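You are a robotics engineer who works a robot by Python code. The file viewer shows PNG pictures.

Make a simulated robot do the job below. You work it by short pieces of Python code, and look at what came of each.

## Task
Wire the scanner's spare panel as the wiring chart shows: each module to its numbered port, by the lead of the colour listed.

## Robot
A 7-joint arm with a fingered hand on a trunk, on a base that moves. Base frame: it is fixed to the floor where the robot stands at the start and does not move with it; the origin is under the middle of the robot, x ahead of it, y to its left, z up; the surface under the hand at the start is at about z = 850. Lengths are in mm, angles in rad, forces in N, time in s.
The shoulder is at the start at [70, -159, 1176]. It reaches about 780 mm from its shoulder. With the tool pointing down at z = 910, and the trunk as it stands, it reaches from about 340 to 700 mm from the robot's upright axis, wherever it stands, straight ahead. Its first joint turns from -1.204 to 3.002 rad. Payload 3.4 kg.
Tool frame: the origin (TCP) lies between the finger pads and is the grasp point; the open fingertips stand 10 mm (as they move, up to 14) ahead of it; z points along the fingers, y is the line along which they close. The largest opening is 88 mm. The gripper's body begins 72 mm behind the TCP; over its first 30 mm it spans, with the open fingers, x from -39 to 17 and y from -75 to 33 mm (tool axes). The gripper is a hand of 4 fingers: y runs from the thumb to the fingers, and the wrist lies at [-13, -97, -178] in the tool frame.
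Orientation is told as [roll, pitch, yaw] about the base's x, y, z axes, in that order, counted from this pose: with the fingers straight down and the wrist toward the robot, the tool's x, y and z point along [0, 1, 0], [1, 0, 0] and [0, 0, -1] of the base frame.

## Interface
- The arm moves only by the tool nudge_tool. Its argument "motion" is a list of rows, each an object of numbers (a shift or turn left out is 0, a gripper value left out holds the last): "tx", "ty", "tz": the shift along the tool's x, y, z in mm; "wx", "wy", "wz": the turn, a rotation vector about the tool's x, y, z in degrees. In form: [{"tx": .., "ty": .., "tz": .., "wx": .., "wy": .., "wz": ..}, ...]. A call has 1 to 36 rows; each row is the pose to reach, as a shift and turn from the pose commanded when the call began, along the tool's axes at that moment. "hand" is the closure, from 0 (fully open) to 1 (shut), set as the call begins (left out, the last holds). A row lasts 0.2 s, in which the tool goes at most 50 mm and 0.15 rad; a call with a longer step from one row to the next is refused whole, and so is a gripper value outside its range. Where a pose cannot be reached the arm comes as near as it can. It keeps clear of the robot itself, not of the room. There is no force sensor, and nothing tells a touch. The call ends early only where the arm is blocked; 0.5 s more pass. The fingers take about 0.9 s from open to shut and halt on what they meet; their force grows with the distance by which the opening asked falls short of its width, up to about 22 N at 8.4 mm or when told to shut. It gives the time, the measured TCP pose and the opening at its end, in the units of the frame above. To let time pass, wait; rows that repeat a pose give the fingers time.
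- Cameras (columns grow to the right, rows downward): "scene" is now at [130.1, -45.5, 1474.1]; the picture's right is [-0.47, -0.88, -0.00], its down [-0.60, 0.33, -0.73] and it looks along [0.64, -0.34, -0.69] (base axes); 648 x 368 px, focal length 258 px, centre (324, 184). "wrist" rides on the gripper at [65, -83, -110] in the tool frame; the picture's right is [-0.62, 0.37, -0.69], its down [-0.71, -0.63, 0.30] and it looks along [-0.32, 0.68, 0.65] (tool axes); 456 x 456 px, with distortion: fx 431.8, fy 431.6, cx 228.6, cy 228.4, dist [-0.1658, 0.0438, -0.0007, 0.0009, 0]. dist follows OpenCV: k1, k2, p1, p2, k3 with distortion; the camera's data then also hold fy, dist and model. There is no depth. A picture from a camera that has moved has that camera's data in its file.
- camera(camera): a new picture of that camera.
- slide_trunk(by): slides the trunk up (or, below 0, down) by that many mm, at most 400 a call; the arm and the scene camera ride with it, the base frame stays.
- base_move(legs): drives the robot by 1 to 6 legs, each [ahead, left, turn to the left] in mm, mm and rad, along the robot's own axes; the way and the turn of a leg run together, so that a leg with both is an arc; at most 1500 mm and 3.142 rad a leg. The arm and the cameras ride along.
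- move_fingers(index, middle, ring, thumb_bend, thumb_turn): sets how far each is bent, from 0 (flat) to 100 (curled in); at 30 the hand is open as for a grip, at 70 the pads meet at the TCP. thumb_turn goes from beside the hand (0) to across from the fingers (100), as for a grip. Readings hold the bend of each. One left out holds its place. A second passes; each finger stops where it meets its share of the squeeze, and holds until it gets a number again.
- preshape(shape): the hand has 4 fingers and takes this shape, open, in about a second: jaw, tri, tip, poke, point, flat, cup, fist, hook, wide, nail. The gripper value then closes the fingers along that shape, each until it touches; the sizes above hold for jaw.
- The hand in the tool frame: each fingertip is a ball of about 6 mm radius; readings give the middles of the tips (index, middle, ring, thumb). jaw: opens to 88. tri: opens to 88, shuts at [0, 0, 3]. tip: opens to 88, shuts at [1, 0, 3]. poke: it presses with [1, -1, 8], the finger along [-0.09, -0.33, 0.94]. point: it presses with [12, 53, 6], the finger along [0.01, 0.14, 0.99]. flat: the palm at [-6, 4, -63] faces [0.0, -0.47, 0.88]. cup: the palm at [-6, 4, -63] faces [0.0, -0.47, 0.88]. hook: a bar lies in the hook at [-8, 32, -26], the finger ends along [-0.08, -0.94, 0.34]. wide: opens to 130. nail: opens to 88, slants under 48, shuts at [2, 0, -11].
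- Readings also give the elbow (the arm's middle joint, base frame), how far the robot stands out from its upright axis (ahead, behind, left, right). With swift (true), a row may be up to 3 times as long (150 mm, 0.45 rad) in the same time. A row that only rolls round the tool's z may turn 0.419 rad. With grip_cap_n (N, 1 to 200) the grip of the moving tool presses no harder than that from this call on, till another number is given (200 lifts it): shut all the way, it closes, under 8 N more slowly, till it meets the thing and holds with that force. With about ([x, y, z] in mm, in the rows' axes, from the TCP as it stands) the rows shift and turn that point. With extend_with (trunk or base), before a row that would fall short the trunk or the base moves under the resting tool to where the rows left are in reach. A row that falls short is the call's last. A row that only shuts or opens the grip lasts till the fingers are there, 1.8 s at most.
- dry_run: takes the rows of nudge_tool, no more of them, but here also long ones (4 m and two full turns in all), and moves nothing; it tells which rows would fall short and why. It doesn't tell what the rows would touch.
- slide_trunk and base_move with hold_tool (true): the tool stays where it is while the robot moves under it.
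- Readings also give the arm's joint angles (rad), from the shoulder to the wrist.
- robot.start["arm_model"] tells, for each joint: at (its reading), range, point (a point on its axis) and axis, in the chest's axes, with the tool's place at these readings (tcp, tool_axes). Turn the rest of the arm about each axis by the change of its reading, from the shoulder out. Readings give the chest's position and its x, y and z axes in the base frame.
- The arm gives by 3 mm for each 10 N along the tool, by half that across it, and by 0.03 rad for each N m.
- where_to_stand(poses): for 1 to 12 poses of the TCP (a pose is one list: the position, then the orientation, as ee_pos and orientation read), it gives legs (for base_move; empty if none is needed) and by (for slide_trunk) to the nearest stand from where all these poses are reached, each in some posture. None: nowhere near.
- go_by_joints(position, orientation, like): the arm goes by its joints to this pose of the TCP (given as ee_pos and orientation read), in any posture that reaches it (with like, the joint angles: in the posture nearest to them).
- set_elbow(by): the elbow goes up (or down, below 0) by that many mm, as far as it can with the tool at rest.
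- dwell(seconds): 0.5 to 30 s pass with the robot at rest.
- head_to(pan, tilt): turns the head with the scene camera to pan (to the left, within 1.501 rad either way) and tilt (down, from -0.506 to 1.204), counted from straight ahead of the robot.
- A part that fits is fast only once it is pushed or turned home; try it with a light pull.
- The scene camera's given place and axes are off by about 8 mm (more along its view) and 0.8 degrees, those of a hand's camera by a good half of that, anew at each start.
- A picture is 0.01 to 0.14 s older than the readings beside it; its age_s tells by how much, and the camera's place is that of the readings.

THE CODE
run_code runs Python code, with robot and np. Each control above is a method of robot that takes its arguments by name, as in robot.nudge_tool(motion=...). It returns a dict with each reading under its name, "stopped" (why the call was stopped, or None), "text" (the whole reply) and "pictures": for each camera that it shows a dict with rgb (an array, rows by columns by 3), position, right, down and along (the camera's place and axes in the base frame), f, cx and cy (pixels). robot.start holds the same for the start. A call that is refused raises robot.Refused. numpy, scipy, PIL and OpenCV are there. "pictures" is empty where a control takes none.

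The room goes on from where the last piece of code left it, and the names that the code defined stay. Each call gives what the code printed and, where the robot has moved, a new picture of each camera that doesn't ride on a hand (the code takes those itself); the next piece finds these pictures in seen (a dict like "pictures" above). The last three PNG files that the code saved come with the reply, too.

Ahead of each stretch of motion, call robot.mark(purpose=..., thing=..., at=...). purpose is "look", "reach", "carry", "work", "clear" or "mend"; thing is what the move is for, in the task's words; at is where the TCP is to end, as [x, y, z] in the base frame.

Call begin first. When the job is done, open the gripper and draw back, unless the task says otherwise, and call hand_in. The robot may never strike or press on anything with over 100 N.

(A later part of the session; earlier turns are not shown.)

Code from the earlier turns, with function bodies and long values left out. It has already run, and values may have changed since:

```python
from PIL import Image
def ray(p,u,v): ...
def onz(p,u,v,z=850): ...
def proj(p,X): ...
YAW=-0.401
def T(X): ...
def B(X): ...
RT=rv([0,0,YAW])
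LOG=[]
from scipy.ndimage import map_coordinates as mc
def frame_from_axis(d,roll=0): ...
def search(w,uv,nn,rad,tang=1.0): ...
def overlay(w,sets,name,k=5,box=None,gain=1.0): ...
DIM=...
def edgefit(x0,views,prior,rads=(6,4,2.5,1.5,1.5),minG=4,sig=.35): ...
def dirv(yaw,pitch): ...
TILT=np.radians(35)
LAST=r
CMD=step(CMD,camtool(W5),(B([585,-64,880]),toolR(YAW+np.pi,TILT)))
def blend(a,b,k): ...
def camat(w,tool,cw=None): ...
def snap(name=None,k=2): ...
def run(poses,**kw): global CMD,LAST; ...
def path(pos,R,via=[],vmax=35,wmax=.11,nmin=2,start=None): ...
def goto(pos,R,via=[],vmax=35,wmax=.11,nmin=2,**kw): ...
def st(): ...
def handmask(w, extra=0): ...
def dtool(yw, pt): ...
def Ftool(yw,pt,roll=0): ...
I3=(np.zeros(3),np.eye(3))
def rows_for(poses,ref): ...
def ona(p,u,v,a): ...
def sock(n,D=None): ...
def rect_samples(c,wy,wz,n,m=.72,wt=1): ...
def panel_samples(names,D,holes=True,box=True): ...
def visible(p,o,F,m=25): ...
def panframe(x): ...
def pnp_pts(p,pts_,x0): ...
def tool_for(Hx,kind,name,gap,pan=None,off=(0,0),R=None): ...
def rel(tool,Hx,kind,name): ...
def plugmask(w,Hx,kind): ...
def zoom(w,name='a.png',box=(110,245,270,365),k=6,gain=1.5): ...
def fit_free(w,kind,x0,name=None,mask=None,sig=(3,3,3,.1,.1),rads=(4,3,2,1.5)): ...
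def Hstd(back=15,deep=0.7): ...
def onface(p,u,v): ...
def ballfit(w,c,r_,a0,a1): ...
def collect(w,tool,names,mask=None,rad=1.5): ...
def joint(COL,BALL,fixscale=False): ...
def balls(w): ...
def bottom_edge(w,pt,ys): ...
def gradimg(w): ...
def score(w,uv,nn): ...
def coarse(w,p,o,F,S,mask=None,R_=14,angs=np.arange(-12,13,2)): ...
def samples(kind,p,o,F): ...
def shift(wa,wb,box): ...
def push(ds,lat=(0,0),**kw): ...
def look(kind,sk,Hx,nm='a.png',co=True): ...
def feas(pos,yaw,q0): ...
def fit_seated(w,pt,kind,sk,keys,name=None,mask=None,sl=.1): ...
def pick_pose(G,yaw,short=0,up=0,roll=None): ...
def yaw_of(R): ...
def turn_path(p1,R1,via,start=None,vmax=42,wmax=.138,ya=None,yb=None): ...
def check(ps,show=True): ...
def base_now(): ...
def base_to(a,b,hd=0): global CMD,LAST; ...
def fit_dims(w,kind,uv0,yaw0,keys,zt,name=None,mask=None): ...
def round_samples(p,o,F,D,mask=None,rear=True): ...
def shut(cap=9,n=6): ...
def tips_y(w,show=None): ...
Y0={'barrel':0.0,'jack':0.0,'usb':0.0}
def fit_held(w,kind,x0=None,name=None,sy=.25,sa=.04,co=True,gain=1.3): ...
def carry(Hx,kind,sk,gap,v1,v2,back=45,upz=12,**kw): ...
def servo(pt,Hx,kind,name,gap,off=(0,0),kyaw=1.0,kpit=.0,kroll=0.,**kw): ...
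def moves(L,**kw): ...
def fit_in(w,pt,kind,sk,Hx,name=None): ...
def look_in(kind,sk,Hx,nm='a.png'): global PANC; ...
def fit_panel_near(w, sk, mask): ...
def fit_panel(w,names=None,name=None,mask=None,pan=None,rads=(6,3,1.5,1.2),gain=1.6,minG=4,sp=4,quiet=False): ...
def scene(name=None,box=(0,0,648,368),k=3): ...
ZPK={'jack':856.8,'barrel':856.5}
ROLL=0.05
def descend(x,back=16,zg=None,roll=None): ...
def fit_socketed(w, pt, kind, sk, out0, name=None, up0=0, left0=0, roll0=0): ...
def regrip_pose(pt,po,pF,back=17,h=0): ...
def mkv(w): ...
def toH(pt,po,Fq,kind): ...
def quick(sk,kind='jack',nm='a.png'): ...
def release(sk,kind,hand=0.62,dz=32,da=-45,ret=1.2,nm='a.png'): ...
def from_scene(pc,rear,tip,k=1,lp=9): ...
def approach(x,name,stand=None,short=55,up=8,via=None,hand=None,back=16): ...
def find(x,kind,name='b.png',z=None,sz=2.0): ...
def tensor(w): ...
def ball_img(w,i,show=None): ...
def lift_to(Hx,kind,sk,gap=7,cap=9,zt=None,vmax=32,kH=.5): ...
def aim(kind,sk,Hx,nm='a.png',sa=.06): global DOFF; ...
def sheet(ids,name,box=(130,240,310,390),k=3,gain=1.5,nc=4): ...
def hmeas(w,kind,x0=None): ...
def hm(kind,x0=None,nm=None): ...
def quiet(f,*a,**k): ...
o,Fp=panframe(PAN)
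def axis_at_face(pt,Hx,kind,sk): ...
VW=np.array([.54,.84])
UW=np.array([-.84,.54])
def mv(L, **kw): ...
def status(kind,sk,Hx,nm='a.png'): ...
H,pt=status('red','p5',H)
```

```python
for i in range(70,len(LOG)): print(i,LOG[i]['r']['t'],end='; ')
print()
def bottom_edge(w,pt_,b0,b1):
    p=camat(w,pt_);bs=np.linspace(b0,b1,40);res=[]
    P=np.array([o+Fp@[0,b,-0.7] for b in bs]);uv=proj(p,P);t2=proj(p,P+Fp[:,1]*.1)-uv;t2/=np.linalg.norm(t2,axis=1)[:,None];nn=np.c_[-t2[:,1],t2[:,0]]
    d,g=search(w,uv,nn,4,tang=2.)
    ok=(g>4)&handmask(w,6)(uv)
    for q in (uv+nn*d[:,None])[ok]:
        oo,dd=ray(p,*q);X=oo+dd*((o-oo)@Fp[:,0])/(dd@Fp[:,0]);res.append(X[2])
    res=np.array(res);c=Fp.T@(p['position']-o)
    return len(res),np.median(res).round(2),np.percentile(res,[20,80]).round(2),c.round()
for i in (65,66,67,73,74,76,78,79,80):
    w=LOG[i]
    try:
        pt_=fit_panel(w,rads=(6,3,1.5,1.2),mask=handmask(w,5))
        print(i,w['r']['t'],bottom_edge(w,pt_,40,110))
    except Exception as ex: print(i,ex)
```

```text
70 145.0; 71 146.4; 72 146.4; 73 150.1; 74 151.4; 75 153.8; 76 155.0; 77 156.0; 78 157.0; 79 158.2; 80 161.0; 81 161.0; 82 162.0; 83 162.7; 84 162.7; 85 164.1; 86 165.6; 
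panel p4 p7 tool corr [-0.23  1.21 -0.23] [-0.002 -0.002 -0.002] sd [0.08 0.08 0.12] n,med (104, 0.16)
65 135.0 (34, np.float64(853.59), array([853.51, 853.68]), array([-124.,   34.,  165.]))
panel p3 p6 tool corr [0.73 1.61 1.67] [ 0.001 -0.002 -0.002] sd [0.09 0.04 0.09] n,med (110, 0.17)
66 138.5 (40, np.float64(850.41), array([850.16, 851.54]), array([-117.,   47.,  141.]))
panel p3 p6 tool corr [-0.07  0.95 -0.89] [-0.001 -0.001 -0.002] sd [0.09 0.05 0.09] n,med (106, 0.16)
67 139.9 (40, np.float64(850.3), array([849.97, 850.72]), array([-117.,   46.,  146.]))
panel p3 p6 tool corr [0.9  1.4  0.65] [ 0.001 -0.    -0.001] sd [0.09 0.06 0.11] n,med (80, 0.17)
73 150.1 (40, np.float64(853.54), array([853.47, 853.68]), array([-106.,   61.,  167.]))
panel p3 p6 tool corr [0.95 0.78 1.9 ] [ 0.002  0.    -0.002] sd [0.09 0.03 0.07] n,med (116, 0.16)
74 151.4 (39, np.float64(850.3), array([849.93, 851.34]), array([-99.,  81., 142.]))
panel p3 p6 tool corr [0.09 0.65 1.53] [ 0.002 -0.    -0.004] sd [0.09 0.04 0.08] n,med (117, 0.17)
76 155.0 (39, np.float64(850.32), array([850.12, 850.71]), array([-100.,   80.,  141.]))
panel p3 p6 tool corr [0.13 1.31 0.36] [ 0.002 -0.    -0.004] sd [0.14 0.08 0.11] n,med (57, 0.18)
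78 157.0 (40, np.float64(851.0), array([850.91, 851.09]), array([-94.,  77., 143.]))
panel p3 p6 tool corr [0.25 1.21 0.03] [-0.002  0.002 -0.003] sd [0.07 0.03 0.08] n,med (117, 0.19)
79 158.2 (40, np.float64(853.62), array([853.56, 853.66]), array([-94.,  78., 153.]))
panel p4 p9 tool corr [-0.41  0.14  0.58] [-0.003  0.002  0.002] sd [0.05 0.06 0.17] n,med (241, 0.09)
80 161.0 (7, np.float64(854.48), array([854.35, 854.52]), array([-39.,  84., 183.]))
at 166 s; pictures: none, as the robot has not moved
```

```python
def tri_plug(ids,kind,x0,keys=('rb','lb','lp'),pitch_sd=.1,name=None):
    D0=DIM[kind];views=[]
    for i in ids:
        w=LOG[i];p=camat(w,w['ptool'])
        def fn(x,p=p):
            D=dict(D0);D.update(zip(keys,x[5:]));oo=B(x[:3]);F=frame_from_axis(dirv(YAW+x[3],x[4]));return p,oo,F,round_samples(p,oo,F,D)
        views.append((w,fn,handmask(w,0)))
    x0=np.r_[x0[:5],[D0[k] for k in keys]]
    x,sd,info=edgefit(x0,views,lambda x:(x-x0)/np.r_[5,5,3,.2,pitch_sd,[1]*len(keys)],rads=(4,3,2,1.5,1.5))
    print(x[:3].round(2),np.degrees(x[3:5]).round(1),x[5:].round(2),'sd',sd.round(2),[(i_['n'],round(i_['med'],2)) for i_ in info])
    if name:overlay(LOG[ids[-1]],[(info[-1]['uv'],(0,255,0))],name,7,gain=1.4)
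    return x
x0=np.array([881.2,-114.8,856.5,np.radians(55.9),0])
xa=tri_plug([73,74],'red',x0,name='a.png');xa=tri_plug([73,74],'red',x0,pitch_sd=.001)
for i in (73,74): tri_plug([i],'red',xa,keys=())
for i in (66,75,76,77,78,79):
    w=LOG[i]
    if 'ptool' not in w: quiet(fit_panel,w,rads=(6,3,1.5,1.2),mask=handmask(w,5))
    pt_=w['ptool'];x,uI,uT,e,a,b=hmeas(w,'red',None)
    Ft=Ftool(*x[3:]);d=RT.T@pt_[1]@Ft[:,0];fr=T(pt_[0]+pt_[1]@x[:3]);mid=T(pt_[0]+pt_[1]@(a+b)/2)
    print(i,'front',fr.round(2),'pitch',np.degrees(np.arcsin(d[2])).round(1),'tip z',(fr[2]+d[2]*9.1).round(2),'pinch z',(fr[2]+d[2]*e[0]).round(2),'mid z',mid[2].round(2),'SUM',round(uI+uT,2))
```

```text
[ 881.71 -114.32  857.65] [55.7 -2.1] [ 5.83 25.69  8.49] sd [0.14 0.08 0.26 0.01 0.01 0.02 0.08 0.26] [(56, 0.12), (68, 0.13)]
[ 881.76 -114.15  857.75] [56.8 -0. ] [ 5.84 25.82  8.31] sd [0.14 0.05 0.26 0.   0.   0.02 0.08 0.24] [(56, 0.12), (68, 0.13)]
[ 882.79 -114.6   855.35] [54.9 -3.6] [] sd [0.28 0.12 0.6  0.01 0.02] [(56, 0.13)]
[ 882.8  -114.95  855.5 ] [54.4 -4.3] [] sd [0.26 0.16 0.51 0.01 0.02] [(69, 0.15)]
66 front [ 868.55 -134.67  856.57] pitch -4.0 tip z 855.94 pinch z 857.57 mid z 858.22 SUM 1.12
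75 front [ 882.22 -114.06  854.77] pitch -3.7 tip z 854.18 pinch z 855.91 mid z 857.86 SUM 2.64
76 front [ 881.52 -113.56  855.27] pitch -4.2 tip z 854.61 pinch z 856.55 mid z 857.9 SUM 2.0
77 front [ 881.8  -113.44  855.46] pitch -3.8 tip z 854.85 pinch z 856.63 mid z 858.29 SUM 2.34
78 front [ 881.9  -113.38  853.29] pitch -3.4 tip z 852.75 pinch z 854.34 mid z 856.25 SUM 2.3
79 front [ 880.59 -112.82  863.84] pitch -1.8 tip z 863.55 pinch z 864.4 mid z 866.51 SUM 2.7
at 166 s; pictures: a.png
```

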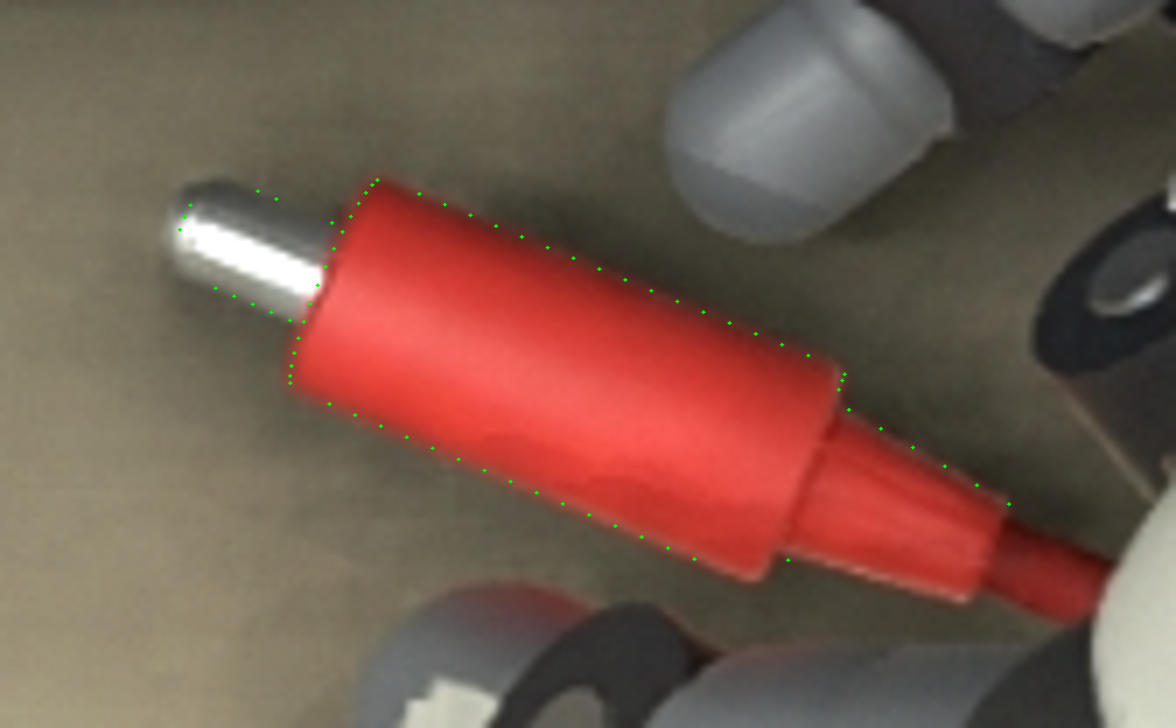

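```python
def lin(im): 
    v=im.astype(float)/255;return np.where(v<.04045,v/12.92,((v+.055)/1.055)**2.4)
def rect_view(w,x,k=30,xr=(-30,12),ur=(-9,9),p=None,order=3):
    p=p or camat(w,I3);F=Ftool(*x[3:]);n=np.cross(F[:,0],x[:3]-p['position']);n/=np.linalg.norm(n);n*=np.sign(n[1])
    xs=np.arange(xr[1],xr[0],-1/k);us=np.arange(ur[1],ur[0],-1/k);X,U=np.meshgrid(xs,us)
    P=x[:3]+X[...,None]*F[:,0]+U[...,None]*n;uv=proj(p,P.reshape(-1,3)).reshape(*X.shape,2)
    return np.stack([mc(w['rgb'][...,j].astype(float),[uv[...,1],uv[...,0]],order=order,mode='nearest') for j in range(3)],-1)
rows=[]
for i in (76,79,82,83):
    w=LOG[i];x=quiet(fit_held,w,'red',None,co=True);im=rect_view(w,x,k=16)
    ch=np.clip((im[...,0]-im[...,1])*2,0,255)
    rows.append(np.hstack([np.clip(im*1.7,0,255),np.repeat(ch[...,None],3,-1)]))
Image.fromarray(np.vstack(rows).astype(np.uint8)).save('a.png')
```

```text
at 166 s; pictures: a.png
```

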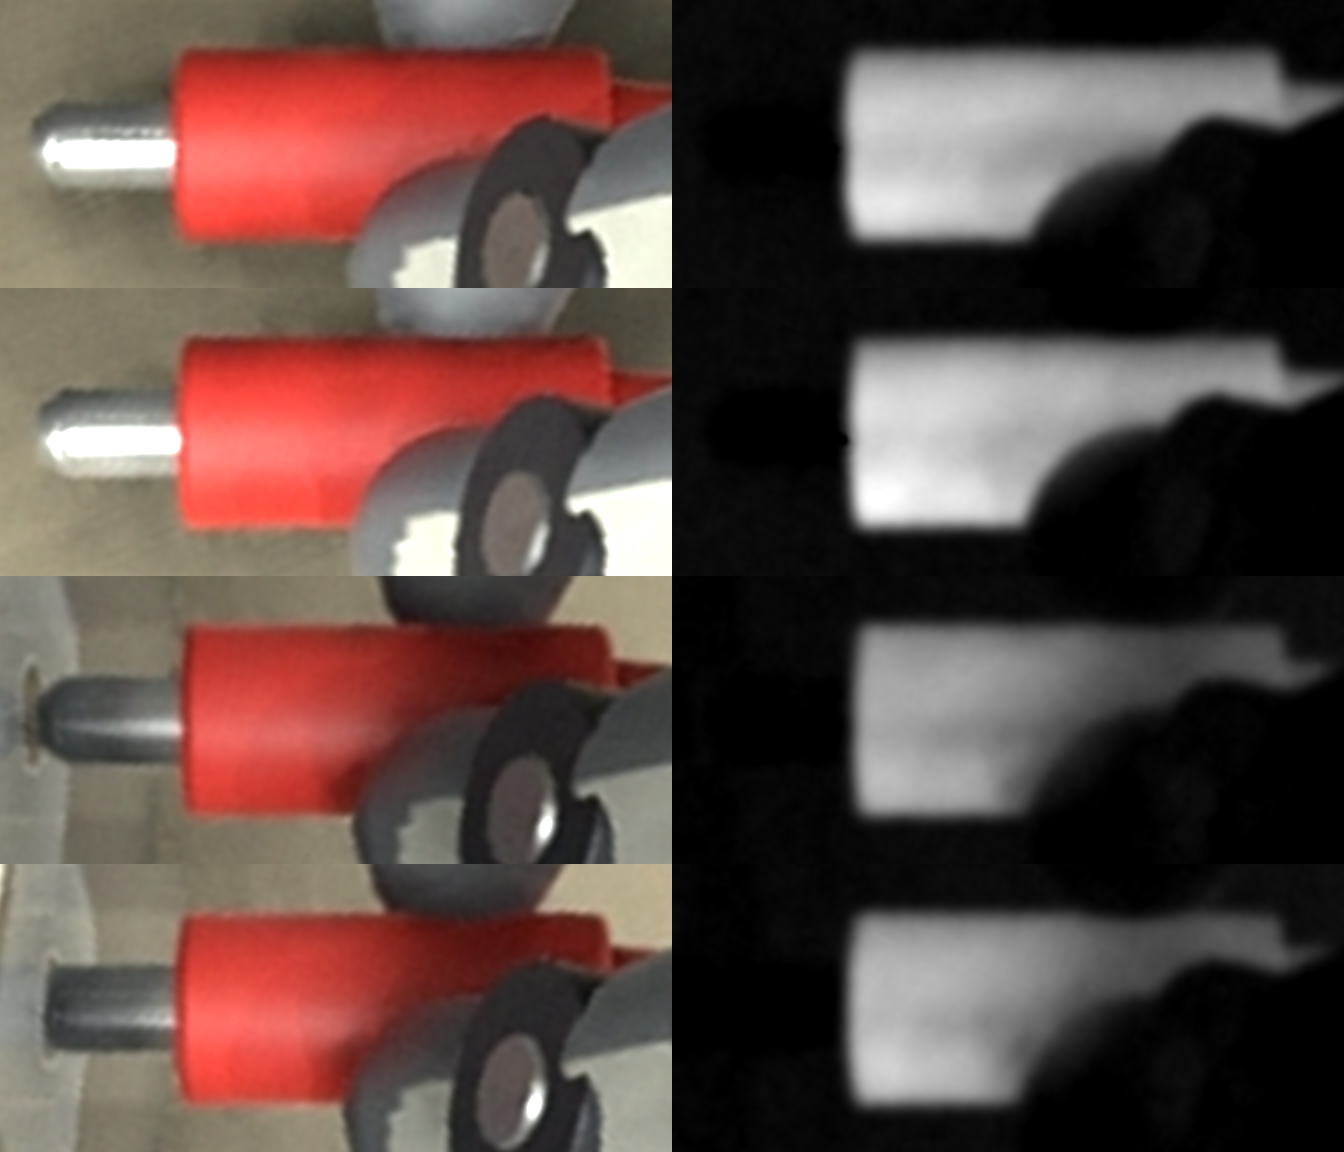

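```python
w=snap('b.png');pc=scene('c.png',box=(300,160,420,250),k=10)
```

```text
at 166 s; pictures: b.png, c.png
```

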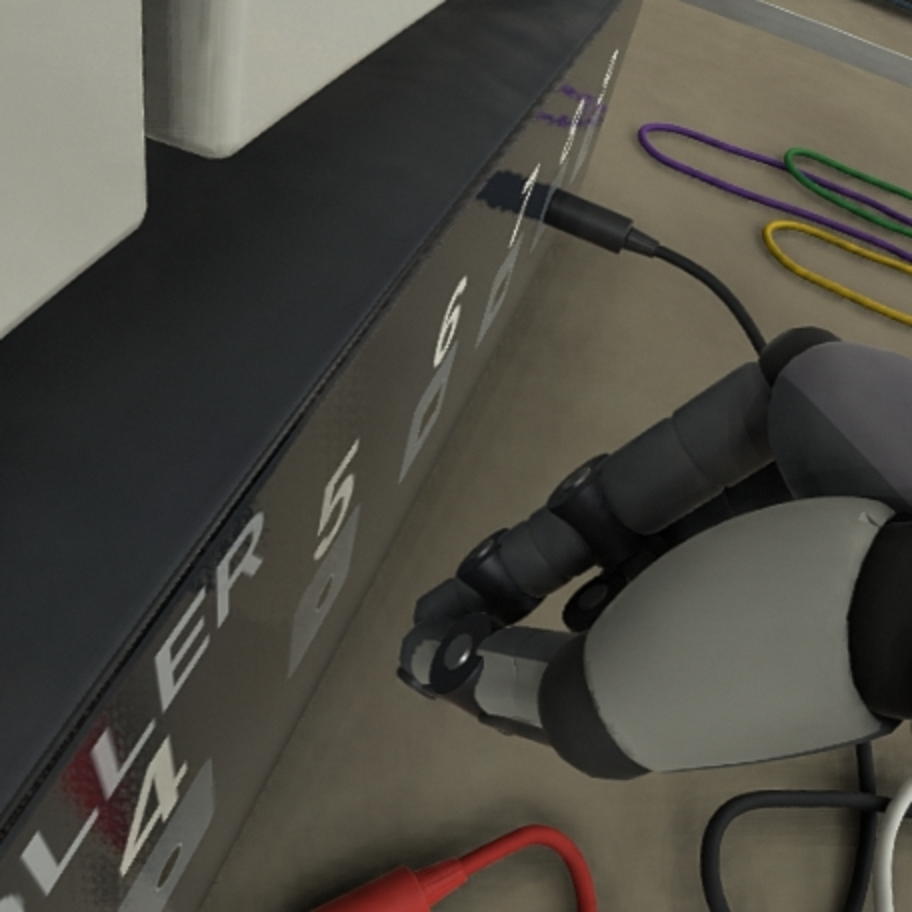

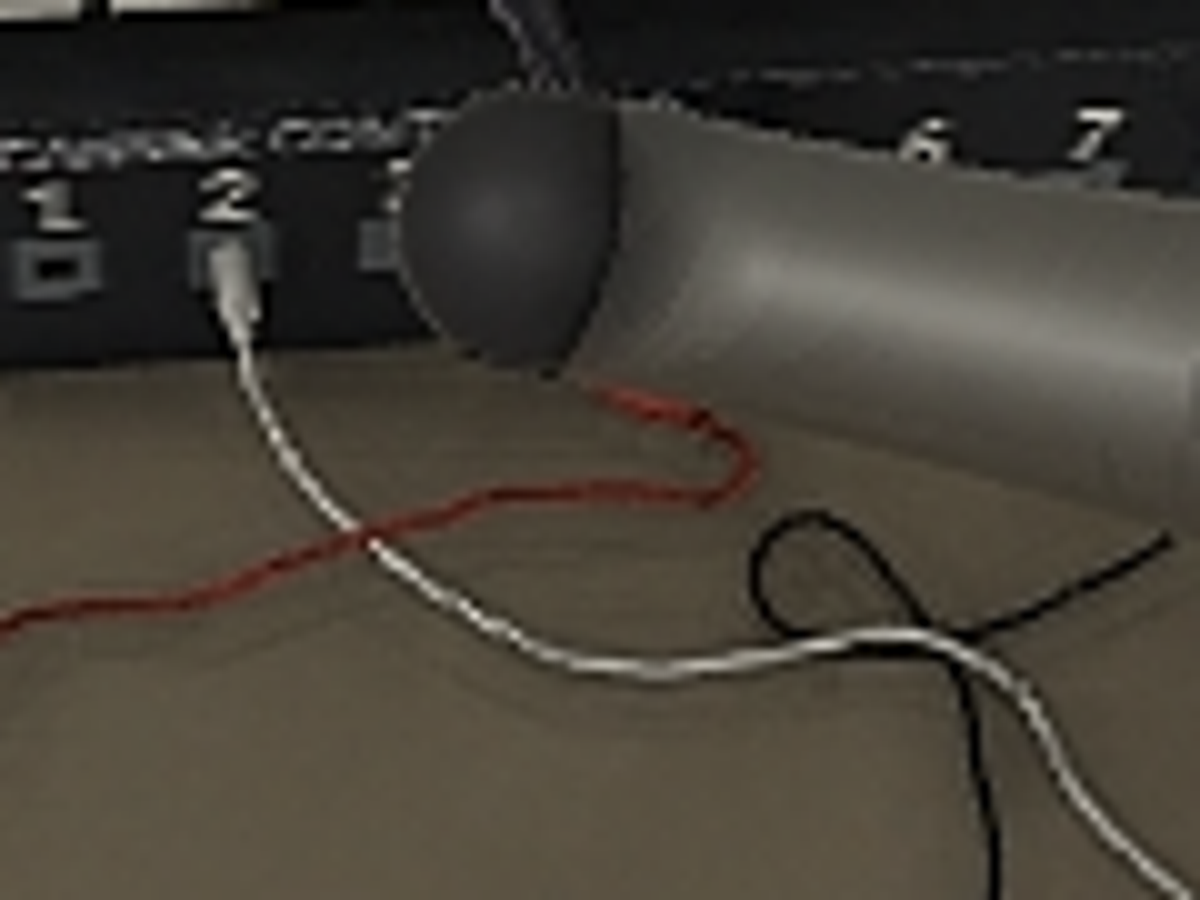

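```python
pt=quiet(fit_panel,w,rads=(5,3,1.5,1.2),mask=handmask(w,5));p=camat(w,pt)
sh=T(onz(p,422/2,890/2,858));be=T(onz(p,465/2,869/2,858.5));d=(sh-be)[:2];yaw=np.arctan2(d[1],d[0]);print(sh,be,np.degrees(yaw))
x=np.r_[sh+dirv(yaw,0)*25.7,yaw];x[2]=857
G=x[:3]-dirv(x[3],0)*31;p1,R1=pick_pose(G,x[3],short=22,up=8);print(T(p1))
ps=turn_path(p1,R1,[CMD[0]+Fp@[-35,0,0]],vmax=25)
idx=np.array([T(p_+R_@[0,32,-10]) for p_,R_ in ps]);print('index a max',idx[:,0].max().round(1),idx[-1].round())
if check(ps):
    robot.mark(purpose='mend',thing='fallen red plug',at=B(G).tolist())
    run(ps,hand=0.70);st();x=find(x,'red','a.png');iA=len(LOG)-1;pt=fit_panel(LOG[-1],mask=handmask(LOG[-1],5))
```

```text
[ 867.587 -139.65   858.   ] [ 861.032 -146.854  858.5  ] 47.70095472201122
[ 855.529 -155.453  885.304]
index a max 875.6 [ 876. -181.  892.]
9 rows; every row is in reach | model end q [ 1.61  0.93  1.05  1.58  0.65  0.62 -0.87] margin 0.63
t 167.8 cmd [ 855.5 -155.5  885.3] ee-cmd [-1.6 -0.3  0.7] [-0.004 -0.003 -0.002] gap 27.7 tips [0.4, 19.2, 2.7] [0.0, -20.2, 1.8] q [ 1.64  0.92  1.02  1.6   0.65  0.63 -0.86]
plug [ 886.2 -119.6  853.7] yaw,pitch [50.6  0.2] n 70 med 0.11
panel p4 p7 tool corr [0.67 0.44 0.32] [-0.002 -0.002 -0.003] sd [0.09 0.04 0.11] n,med (158, 0.18)
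at 168 s; pictures: scene, a.png
```

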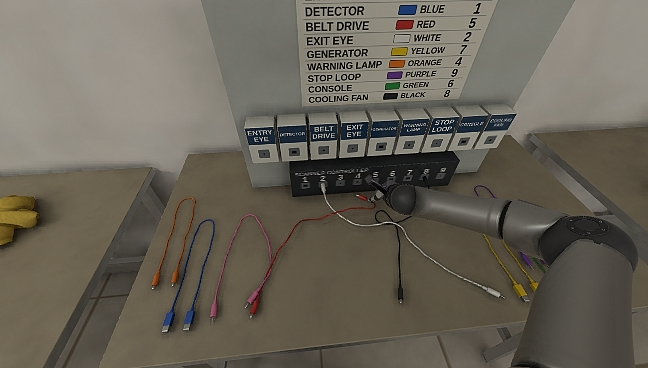

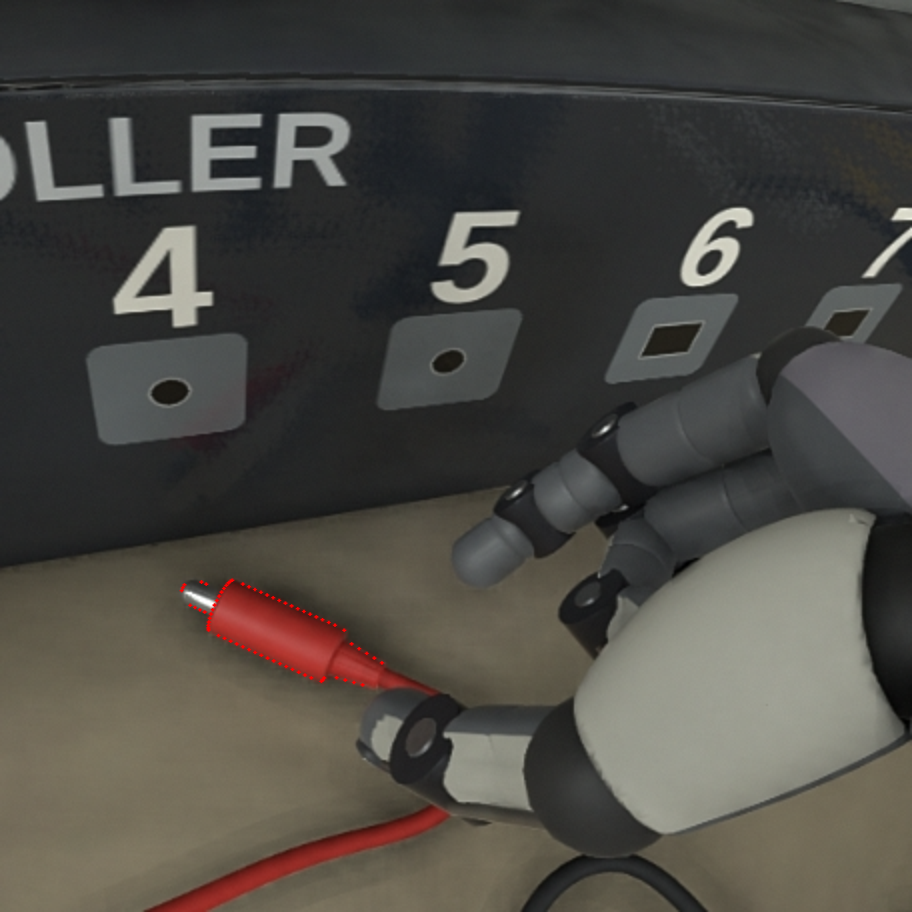

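```python
print(iA,LOG[iA-1]['r']['t'])
x0=np.r_[884.5,-118.7,857,x[3],0]
xa=tri_plug([iA,iA-1],'red',x0,keys=('rb','lb','lp','rs0','rs1'),name='b.png')
xa=tri_plug([iA-1,iA],'red',xa,keys=('rb','lb','lp','rs0','rs1'),name='a.png')
```

```text
88 165.6
[ 885.79 -119.16  856.14] [50.1 -0.5] [ 5.85 26.11  8.44  4.01  2.73] sd [0.14 0.09 0.33 0.01 0.02 0.02 0.11 0.41 0.26 0.21] [(69, 0.12), (24, 0.13)]
[ 885.8  -119.15  856.14] [50.2 -0.4] [ 5.85 26.1   8.43  4.05  2.66] sd [0.14 0.09 0.33 0.01 0.02 0.02 0.11 0.41 0.26 0.23] [(24, 0.12), (69, 0.12)]
at 168 s; pictures: b.png, a.png
```

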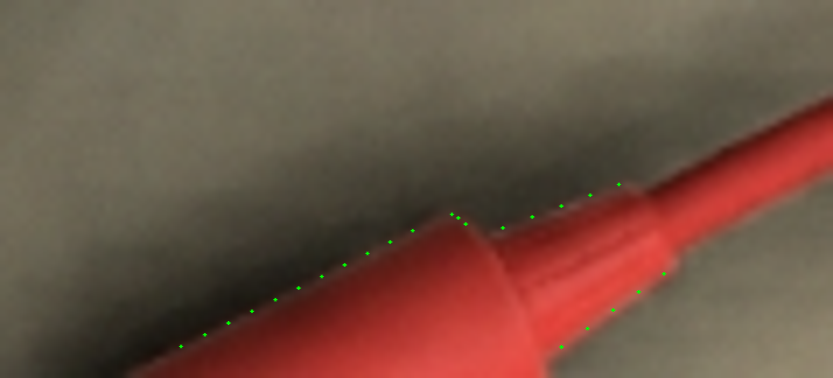

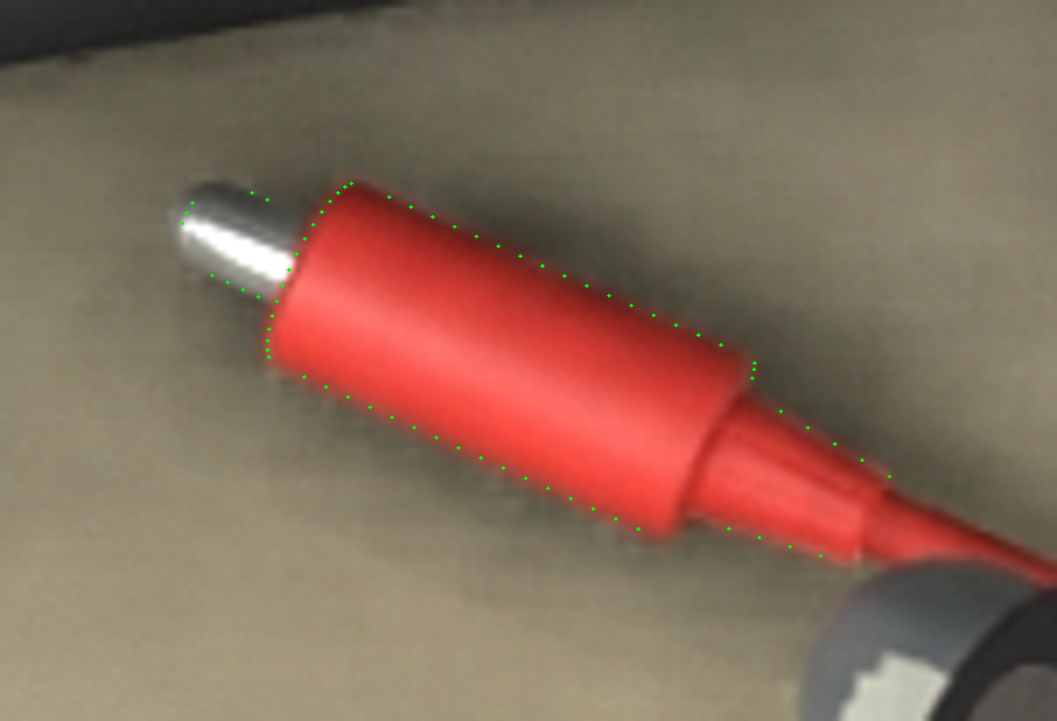

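```python
DIM['red'].update(rb=5.85,lb=26.0,rs0=4.05,rs1=2.66);ZPK['red']=856.4
off=T(LOG[iA]['ptool'][0])-T(LOG[iA]['cmd'][0]);print('hand-cmd',off.round(1))
G=xa[:3]-dirv(xa[3],0)*32.0;G[:2]-=off[:2]*.7;G[2]=856.2;p1,R1=pick_pose(G,xa[3])
goto(p1,R1,via=[p1+[0,0,16]],vmax=12,wmax=.1);st()
w=snap();zoom(w,'b.png',box=(90,220,320,390),k=4);iB=len(LOG)-1
shut(4,4);w=snap();zoom(w,'a.png',box=(90,220,320,390),k=4);print(tips_y(w))
```

```text
hand-cmd [0.  0.3 0.6]
t 169.3 cmd [ 864.7 -145.9  858.5] ee-cmd [0.3 0.4 2.1] [ 0.001 -0.004 -0.002] gap 28.1 tips [0.4, 19.2, 2.7] [0.0, -20.2, 1.8] q [ 1.58  0.85  1.02  1.49  0.62  0.55 -0.84]
t 171.4 cmd [ 864.7 -145.9  858.5] ee-cmd [0.1 0.7 1.6] [ 0.002 -0.002 -0.002] gap 1.3 tips [1.2, 4.8, 4.1] [-0.6, -10.3, 3.3] q [ 1.58  0.85  1.02  1.49  0.62  0.55 -0.84]
[array([1.024, 4.591, 3.827]), array([ 0.151, -9.463,  1.966])]
at 171 s; pictures: scene, b.png, a.png
```

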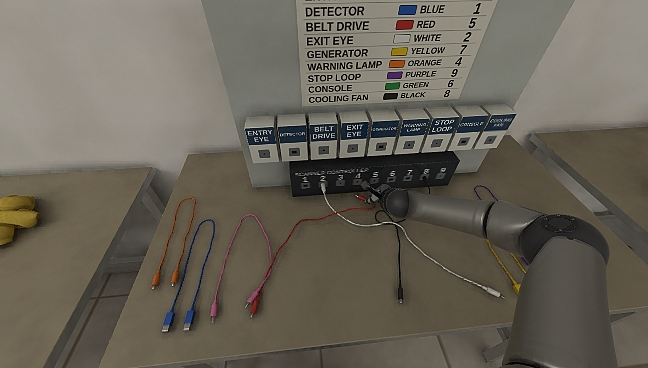

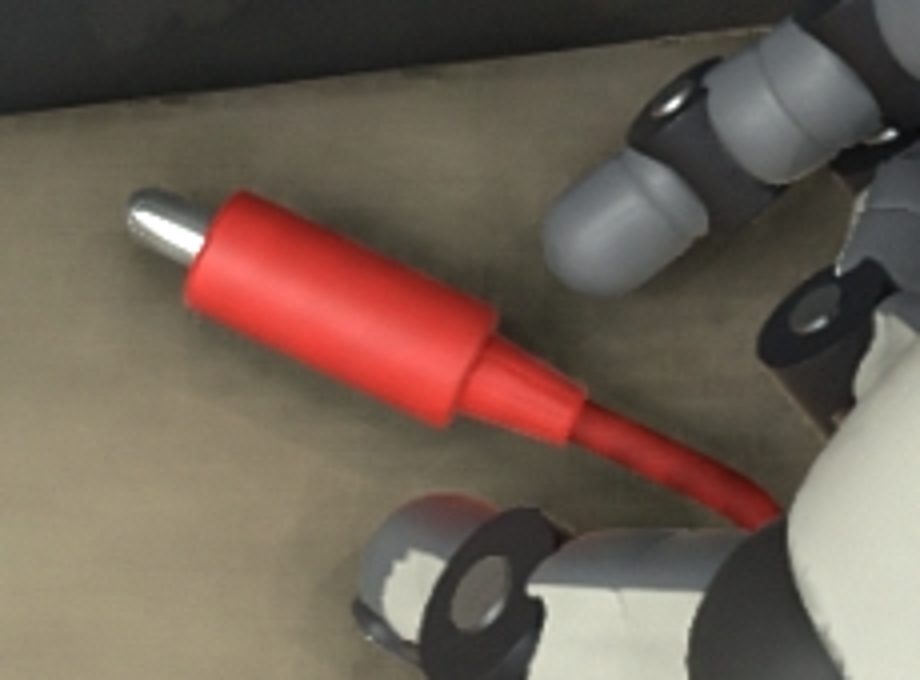

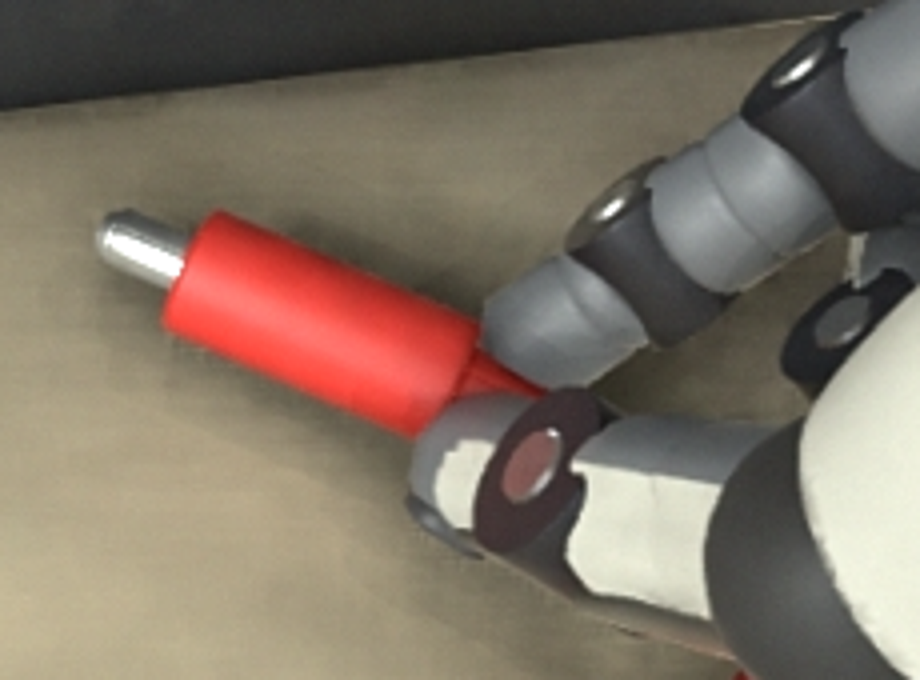

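```python
BK=16.
def fit_held(w,kind,x0=None,name=None,sy=.3,sa=.06,co=True,gain=1.3):
    p=camat(w,I3);sh_=[];a,b=tips_y(w,sh_);mid=(a+b)/2;mk=handmask(w,-1.0)
    if x0 is None:
        x0=np.r_[mid+Ftool(0,TILT)@[BK,0,-1.0],0,TILT]
        if kind.startswith('usb'):x0=np.r_[x0,-ROLL]
    xa=x0.copy()
    if co:
        F=Ftool(*x0[3:]);o2,F2=coarse(w,p,x0[:3],F,samples(kind,p,x0[:3],F),mk,R_=10,angs=np.arange(-8,9,2));d=F2[:,0]
        xa[:5]=np.r_[o2,np.arcsin(d[1]),np.arctan2(d[2],d[0])]
    def fn(x):
        F=Ftool(*x[3:]);return p,x[:3],F,samples(kind,p,x[:3],F)
    def prior(x):
        F=Ftool(*x[3:]);e=F.T@(mid-x[:3]);return np.r_[(e[0]+BK)/5,(e[1]-Y0[kind])/sy,(e[2]-1.5)/2.5,(x[3]-x0[3])/sa,(x[4]-x0[4])/(2*sa),(x[5:]-x0[5:])/.1]
    x,sd,info=edgefit(xa,[(w,fn,mk)],prior,rads=(2.5,2,1.5,1.5))
    F=Ftool(*x[3:])
    print('held',x[:3].round(2),'yaw,pitch(,roll)',np.degrees([x[3],x[4]-TILT,*x[5:]]).round(1),'mid in plug',(F.T@(mid-x[:3])).round(1),'span',round(a[1]-b[1],1),'n',info[0]['n'],'med',round(info[0]['med'],2))
    if name:overlay(w,[(info[0]['uv'],(255,0,0))]+[(s_[0],(0,255,0)) for s_ in sh_],name,5,gain=gain)
    return x
def hmeas(w,kind,x0=None,**kw):
    x=quiet(fit_held,w,kind,x0,co=True,**kw)
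    a,b=tips_y(w);F=Ftool(*x[3:]);c=camat(w,I3)['position'];e=F.T@((a+b)/2-x[:3]);g=x[:3]+F[:,0]*e[0]
    n=np.cross(F[:,0],g-c);n/=np.linalg.norm(n);n*=np.sign(n[1])
    return x,(a-g)@n,(b-g)@n,e,a,b
BK=31.5
H=hm('red');x_=fit_held(LOG[-1],'red',H,name='a.png',sy=3)
pt=fit_panel(LOG[-1],mask=handmask(LOG[-1],5));tri_plug([len(LOG)-1],'red',np.r_[T(pt[0]+pt[1]@H[:3]),xa[3],0],keys=())
a,b=tips_y(LOG[-1]);print(T(pt[0]+pt[1]@a),T(pt[0]+pt[1]@b))
pt=fit_panel(LOG[iB],mask=handmask(LOG[iB],5));xb=tri_plug([iA-1,iA,iB],'red',xa,keys=('rb','lb'))
```

```text
uI 6.55 uT -5.18 SUM 1.37 diff 11.73 mid [-31.6  -0.1   1.1] ang [-2.3  0.5] I [1.  4.6 3.8] T [ 0.  -9.8  1.9]
held [25.62 -4.18 21.84] yaw,pitch(,roll) [-2.3  0.7] mid in plug [-31.5  -0.3   0.8] span 14.4 n 59 med 0.12
panel p4 p6 tool corr [-0.02  0.85  0.7 ] [-0.001 -0.001 -0.004] sd [0.1  0.04 0.09] n,med (126, 0.17)
[ 882.97 -116.38  856.95] [52.1 -0.7] [] sd [0.34 0.13 0.58 0.01 0.02] [(57, 0.12)]
[ 870.085 -145.357  857.083] [ 857.871 -137.598  858.795]
panel p4 p6 tool corr [-0.06  0.62  1.07] [-0.001 -0.    -0.004] sd [0.1  0.04 0.09] n,med (127, 0.19)
[ 885.68 -119.18  856.38] [50.1 -0.6] [ 5.86 26.01] sd [0.11 0.07 0.23 0.01 0.01 0.02 0.07] [(24, 0.13), (69, 0.13), (73, 0.13)]
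at 171 s; pictures: a.png
```

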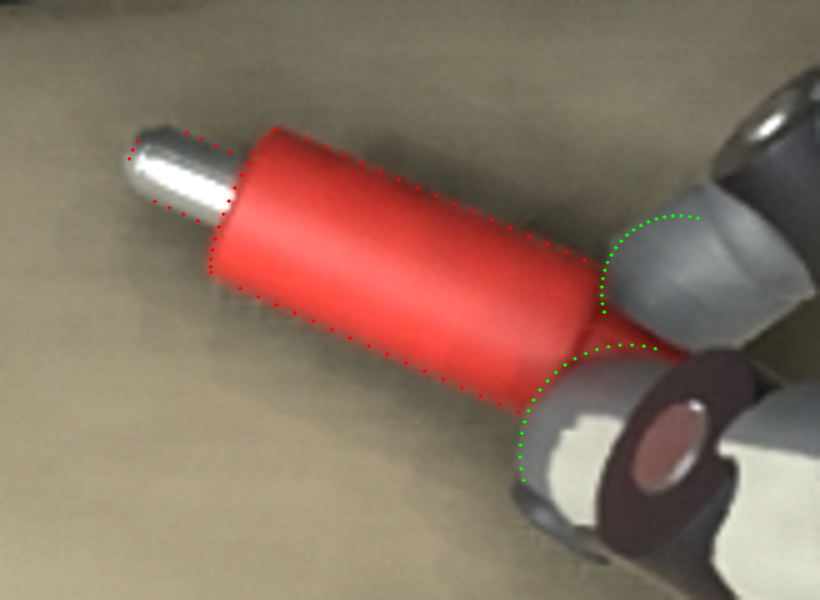

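```python
c0=CMD[0].copy();robot.mark(purpose='carry',thing='red plug to port 5',at=tool_for(H,'red','p5',7)[0].tolist())
run([(c0+[0,0,z],CMD[1]) for z in (.7,1.2,1.5,2,4,7)],grip_cap_n=9);st();H=hm('red',H);zoom(LOG[-1],'a.png',box=(90,220,320,390),k=4)
```

```text
t 173.2 cmd [ 864.7 -145.9  865.5] ee-cmd [-2.  -0.7  1.4] [ 0. -0. -0.] gap 0.0 tips [1.4, -0.2, 2.0] [-0.7, -6.4, 3.1] q [ 1.6   0.86  1.01  1.51  0.64  0.56 -0.85]
uI 3.39 uT 0.81 SUM 4.21 diff 2.58 mid [-33.7   0.5   4.9] ang [0.9 5.1] I [ 1.  -1.1  3.8] T [-0.4 -4.7  1.6]
at 174 s; pictures: scene, a.png
```

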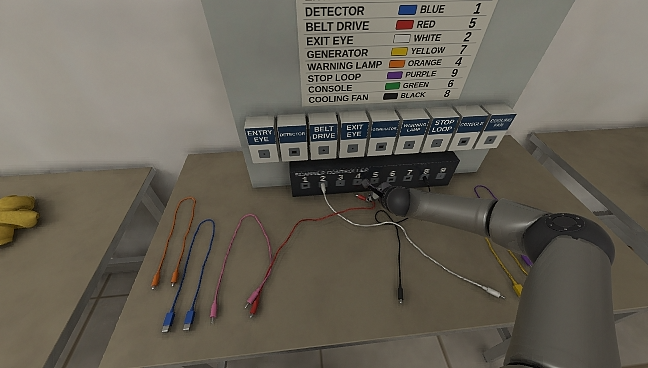

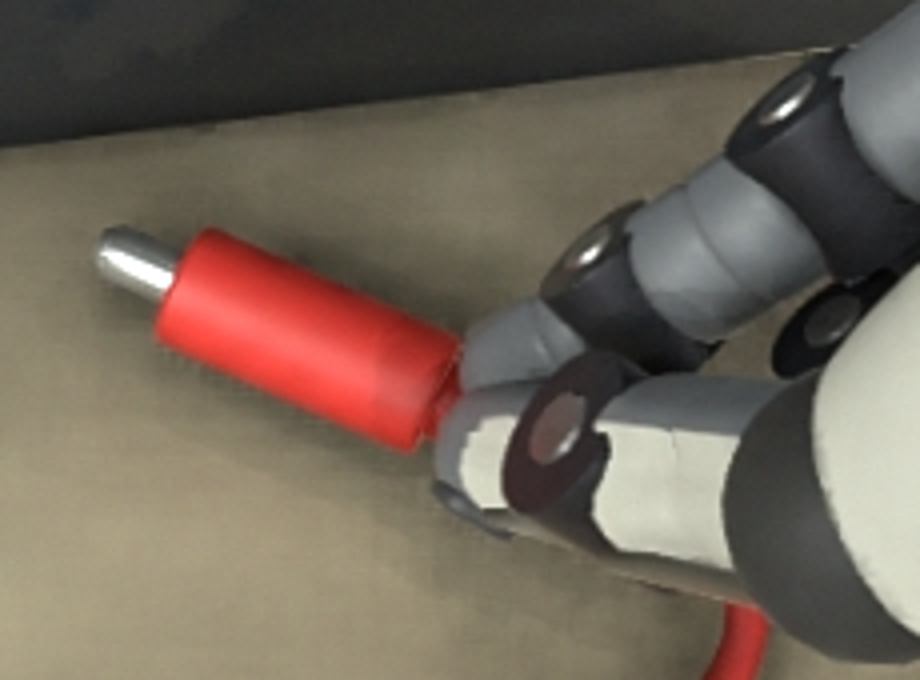

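```python
BK=20.
w=LOG[-1];pt=fit_panel(w,mask=handmask(w,5));xb=tri_plug([len(LOG)-1],'red',np.r_[884.5,-115.5,856.4,np.radians(52),0],keys=(),name='b.png')
off=T(pt[0])-T(CMD[0]);print(off.round(1))
G=xb[:3]-dirv(xb[3],0)*19.5;G[2]=856.5;p1,R1=pick_pose(G,xb[3]);print(T(p1)-T(CMD[0]))
c0=CMD[0].copy()
ps=[(c0+[0,0,1],CMD[1]),(c0+[0,0,2],CMD[1])]+path(p1,R1,via=[p1+[0,0,9]],vmax=7,start=(c0+[0,0,2],CMD[1]))
robot.mark(purpose='mend',thing='red plug, pinch on its body',at=p1.tolist())
run(ps,hand=0.72);st();w=snap();zoom(w,'a.png',box=(90,220,320,390),k=4);pt=fit_panel(w,mask=handmask(w,5));print(T(pt[0])-T(CMD[0]))
```

```text
panel p4 p7 tool corr [0.64 0.57 0.39] [-0.001 -0.002 -0.004] sd [0.1  0.04 0.1 ] n,med (128, 0.18)
[ 878.23 -113.75  866.3 ] [56.5  7.5] [] sd [0.45 0.19 0.81 0.01 0.03] [(48, 0.38)]
[-0.2  0.3  1. ]
[ 2.43  13.885 -6.7  ]
t 176.2 cmd [ 867.1 -132.   858.8] ee-cmd [-1.2 -0.2  2.5] [ 0.003 -0.001 -0.005] gap 25.4 tips [0.0, 18.2, 2.2] [0.6, -19.6, 1.3] q [ 1.61  0.83  0.97  1.46  0.69  0.44 -0.94]
panel p3 p6 tool corr [0.29 1.29 0.94] [-0.     0.001 -0.005] sd [0.09 0.03 0.08] n,med (121, 0.16)
[-0.182  1.188  1.938]
at 177 s; pictures: scene, b.png, a.png
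```

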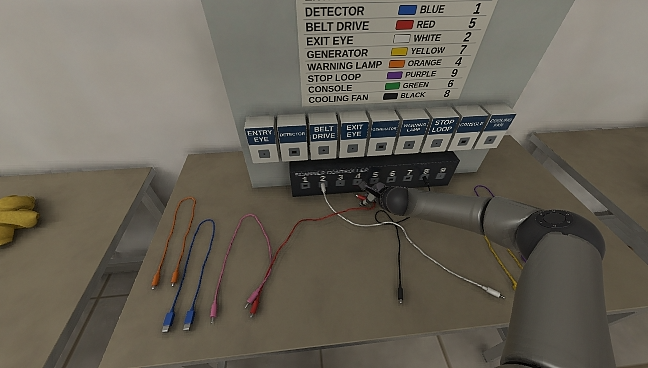

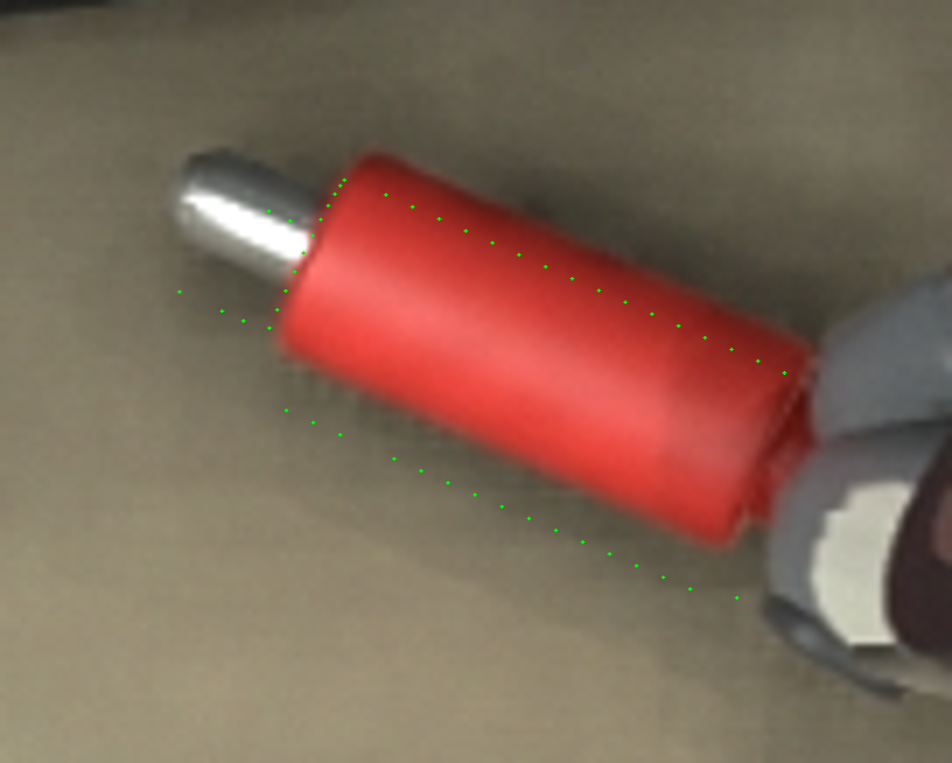

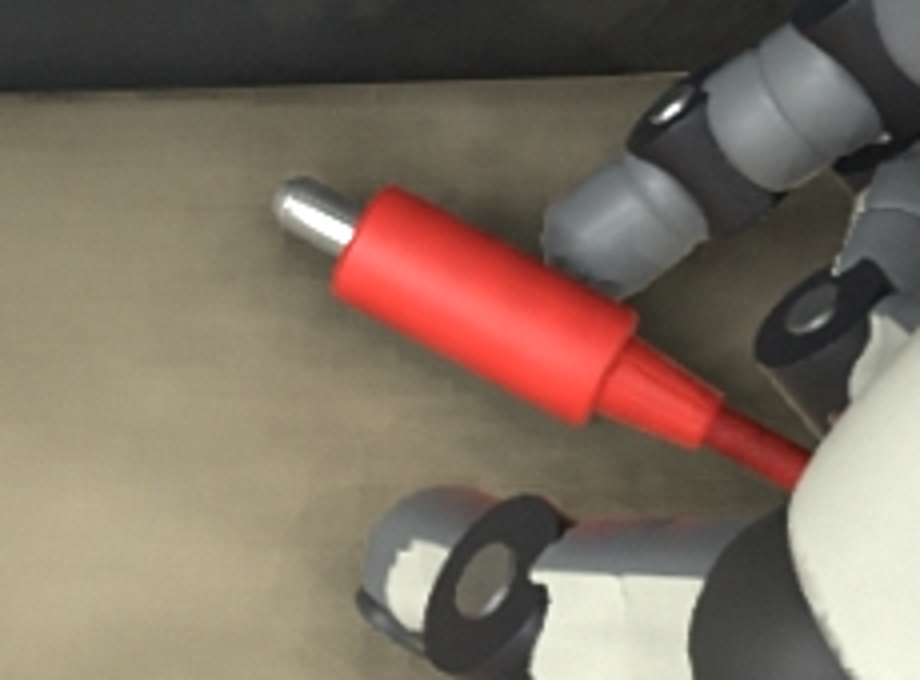

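```python
def plug_on_table(w,kind,x0,pt=None,name=None,z=None,R_=24):
    p=camat(w,pt or w['tool']);o_=B(x0[:3]);F=frame_from_axis(dirv(YAW+x0[3],0));mk=handmask(w)
    o2,F2=coarse(w,p,o_,F,samples(kind,p,o_,F),mk,R_=R_,angs=np.arange(-16,17,2))
    z=z or ZPK[kind];a=T(onz(p,*proj(p,o2)[0],z));b=T(onz(p,*proj(p,o2-F2[:,0]*25)[0],z));yaw=np.arctan2(*(a-b)[1::-1]);yaw+=2*np.pi*(yaw<-1.3)
    x0=np.r_[a,yaw,0]
    if kind.startswith('usb'):x0=np.r_[x0,0]
    def fn(x):
        oo=B(x[:3]);F=frame_from_axis(dirv(YAW+x[3],x[4]),x[5] if len(x)>5 else 0);return p,oo,F,samples(kind,p,oo,F)
    x,sd,info=edgefit(x0,[(w,fn,mk)],lambda x:(x-x0)/np.array([10,10,.7,.3,.02,.03])[:len(x)],rads=(3,2.5,1.5,1.5))
    if name:overlay(w,[(info[0]['uv'],(0,255,0))],name,5,gain=1.3)
    print('plug',x[:3].round(1),'yaw,pitch',np.degrees(x[3:]).round(1),'n',info[0]['n'],'med',round(info[0]['med'],2));return x,info[0]['med']
xb,med=plug_on_table(w,'red',np.r_[885,-118,856.4,np.radians(52)],pt,'b.png')
if med<.2:
    off=T(pt[0])-T(CMD[0]);G=xb[:3]-dirv(xb[3],0)*19.5;G[:2]-=off[:2]*.5;G[2]=856.7;p1,R1=pick_pose(G,xb[3]);print(T(p1)-T(CMD[0]))
    goto(p1,R1,via=[(p1+CMD[0])/2+[0,0,3]],vmax=4);shut(9,4);H=hm('red');zoom(LOG[-1],'a.png',box=(90,220,320,390),k=4)
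```

```text
plug [ 885.4 -116.7  856.1] yaw,pitch [52.1 -1.5] n 71 med 0.13
[ 5.871 -2.649  0.2  ]
t 179.9 cmd [ 873.  -134.7  859. ] ee-cmd [-1.4  1.8  1. ] [0.006 0.003 0.005] gap 7.3 tips [0.2, 8.8, 3.9] [0.3, -11.8, 0.7] q [ 1.59  0.81  1.    1.44  0.67  0.5  -0.88]
uI 9.59 uT -7.92 SUM 1.67 diff 17.51 mid [-18.7  -0.1   1.4] ang [-2.9  0.2] I [1.2 7.9 3.9] T [  0.  -13.3   1.9]
at 180 s; pictures: scene, b.png, a.png
```

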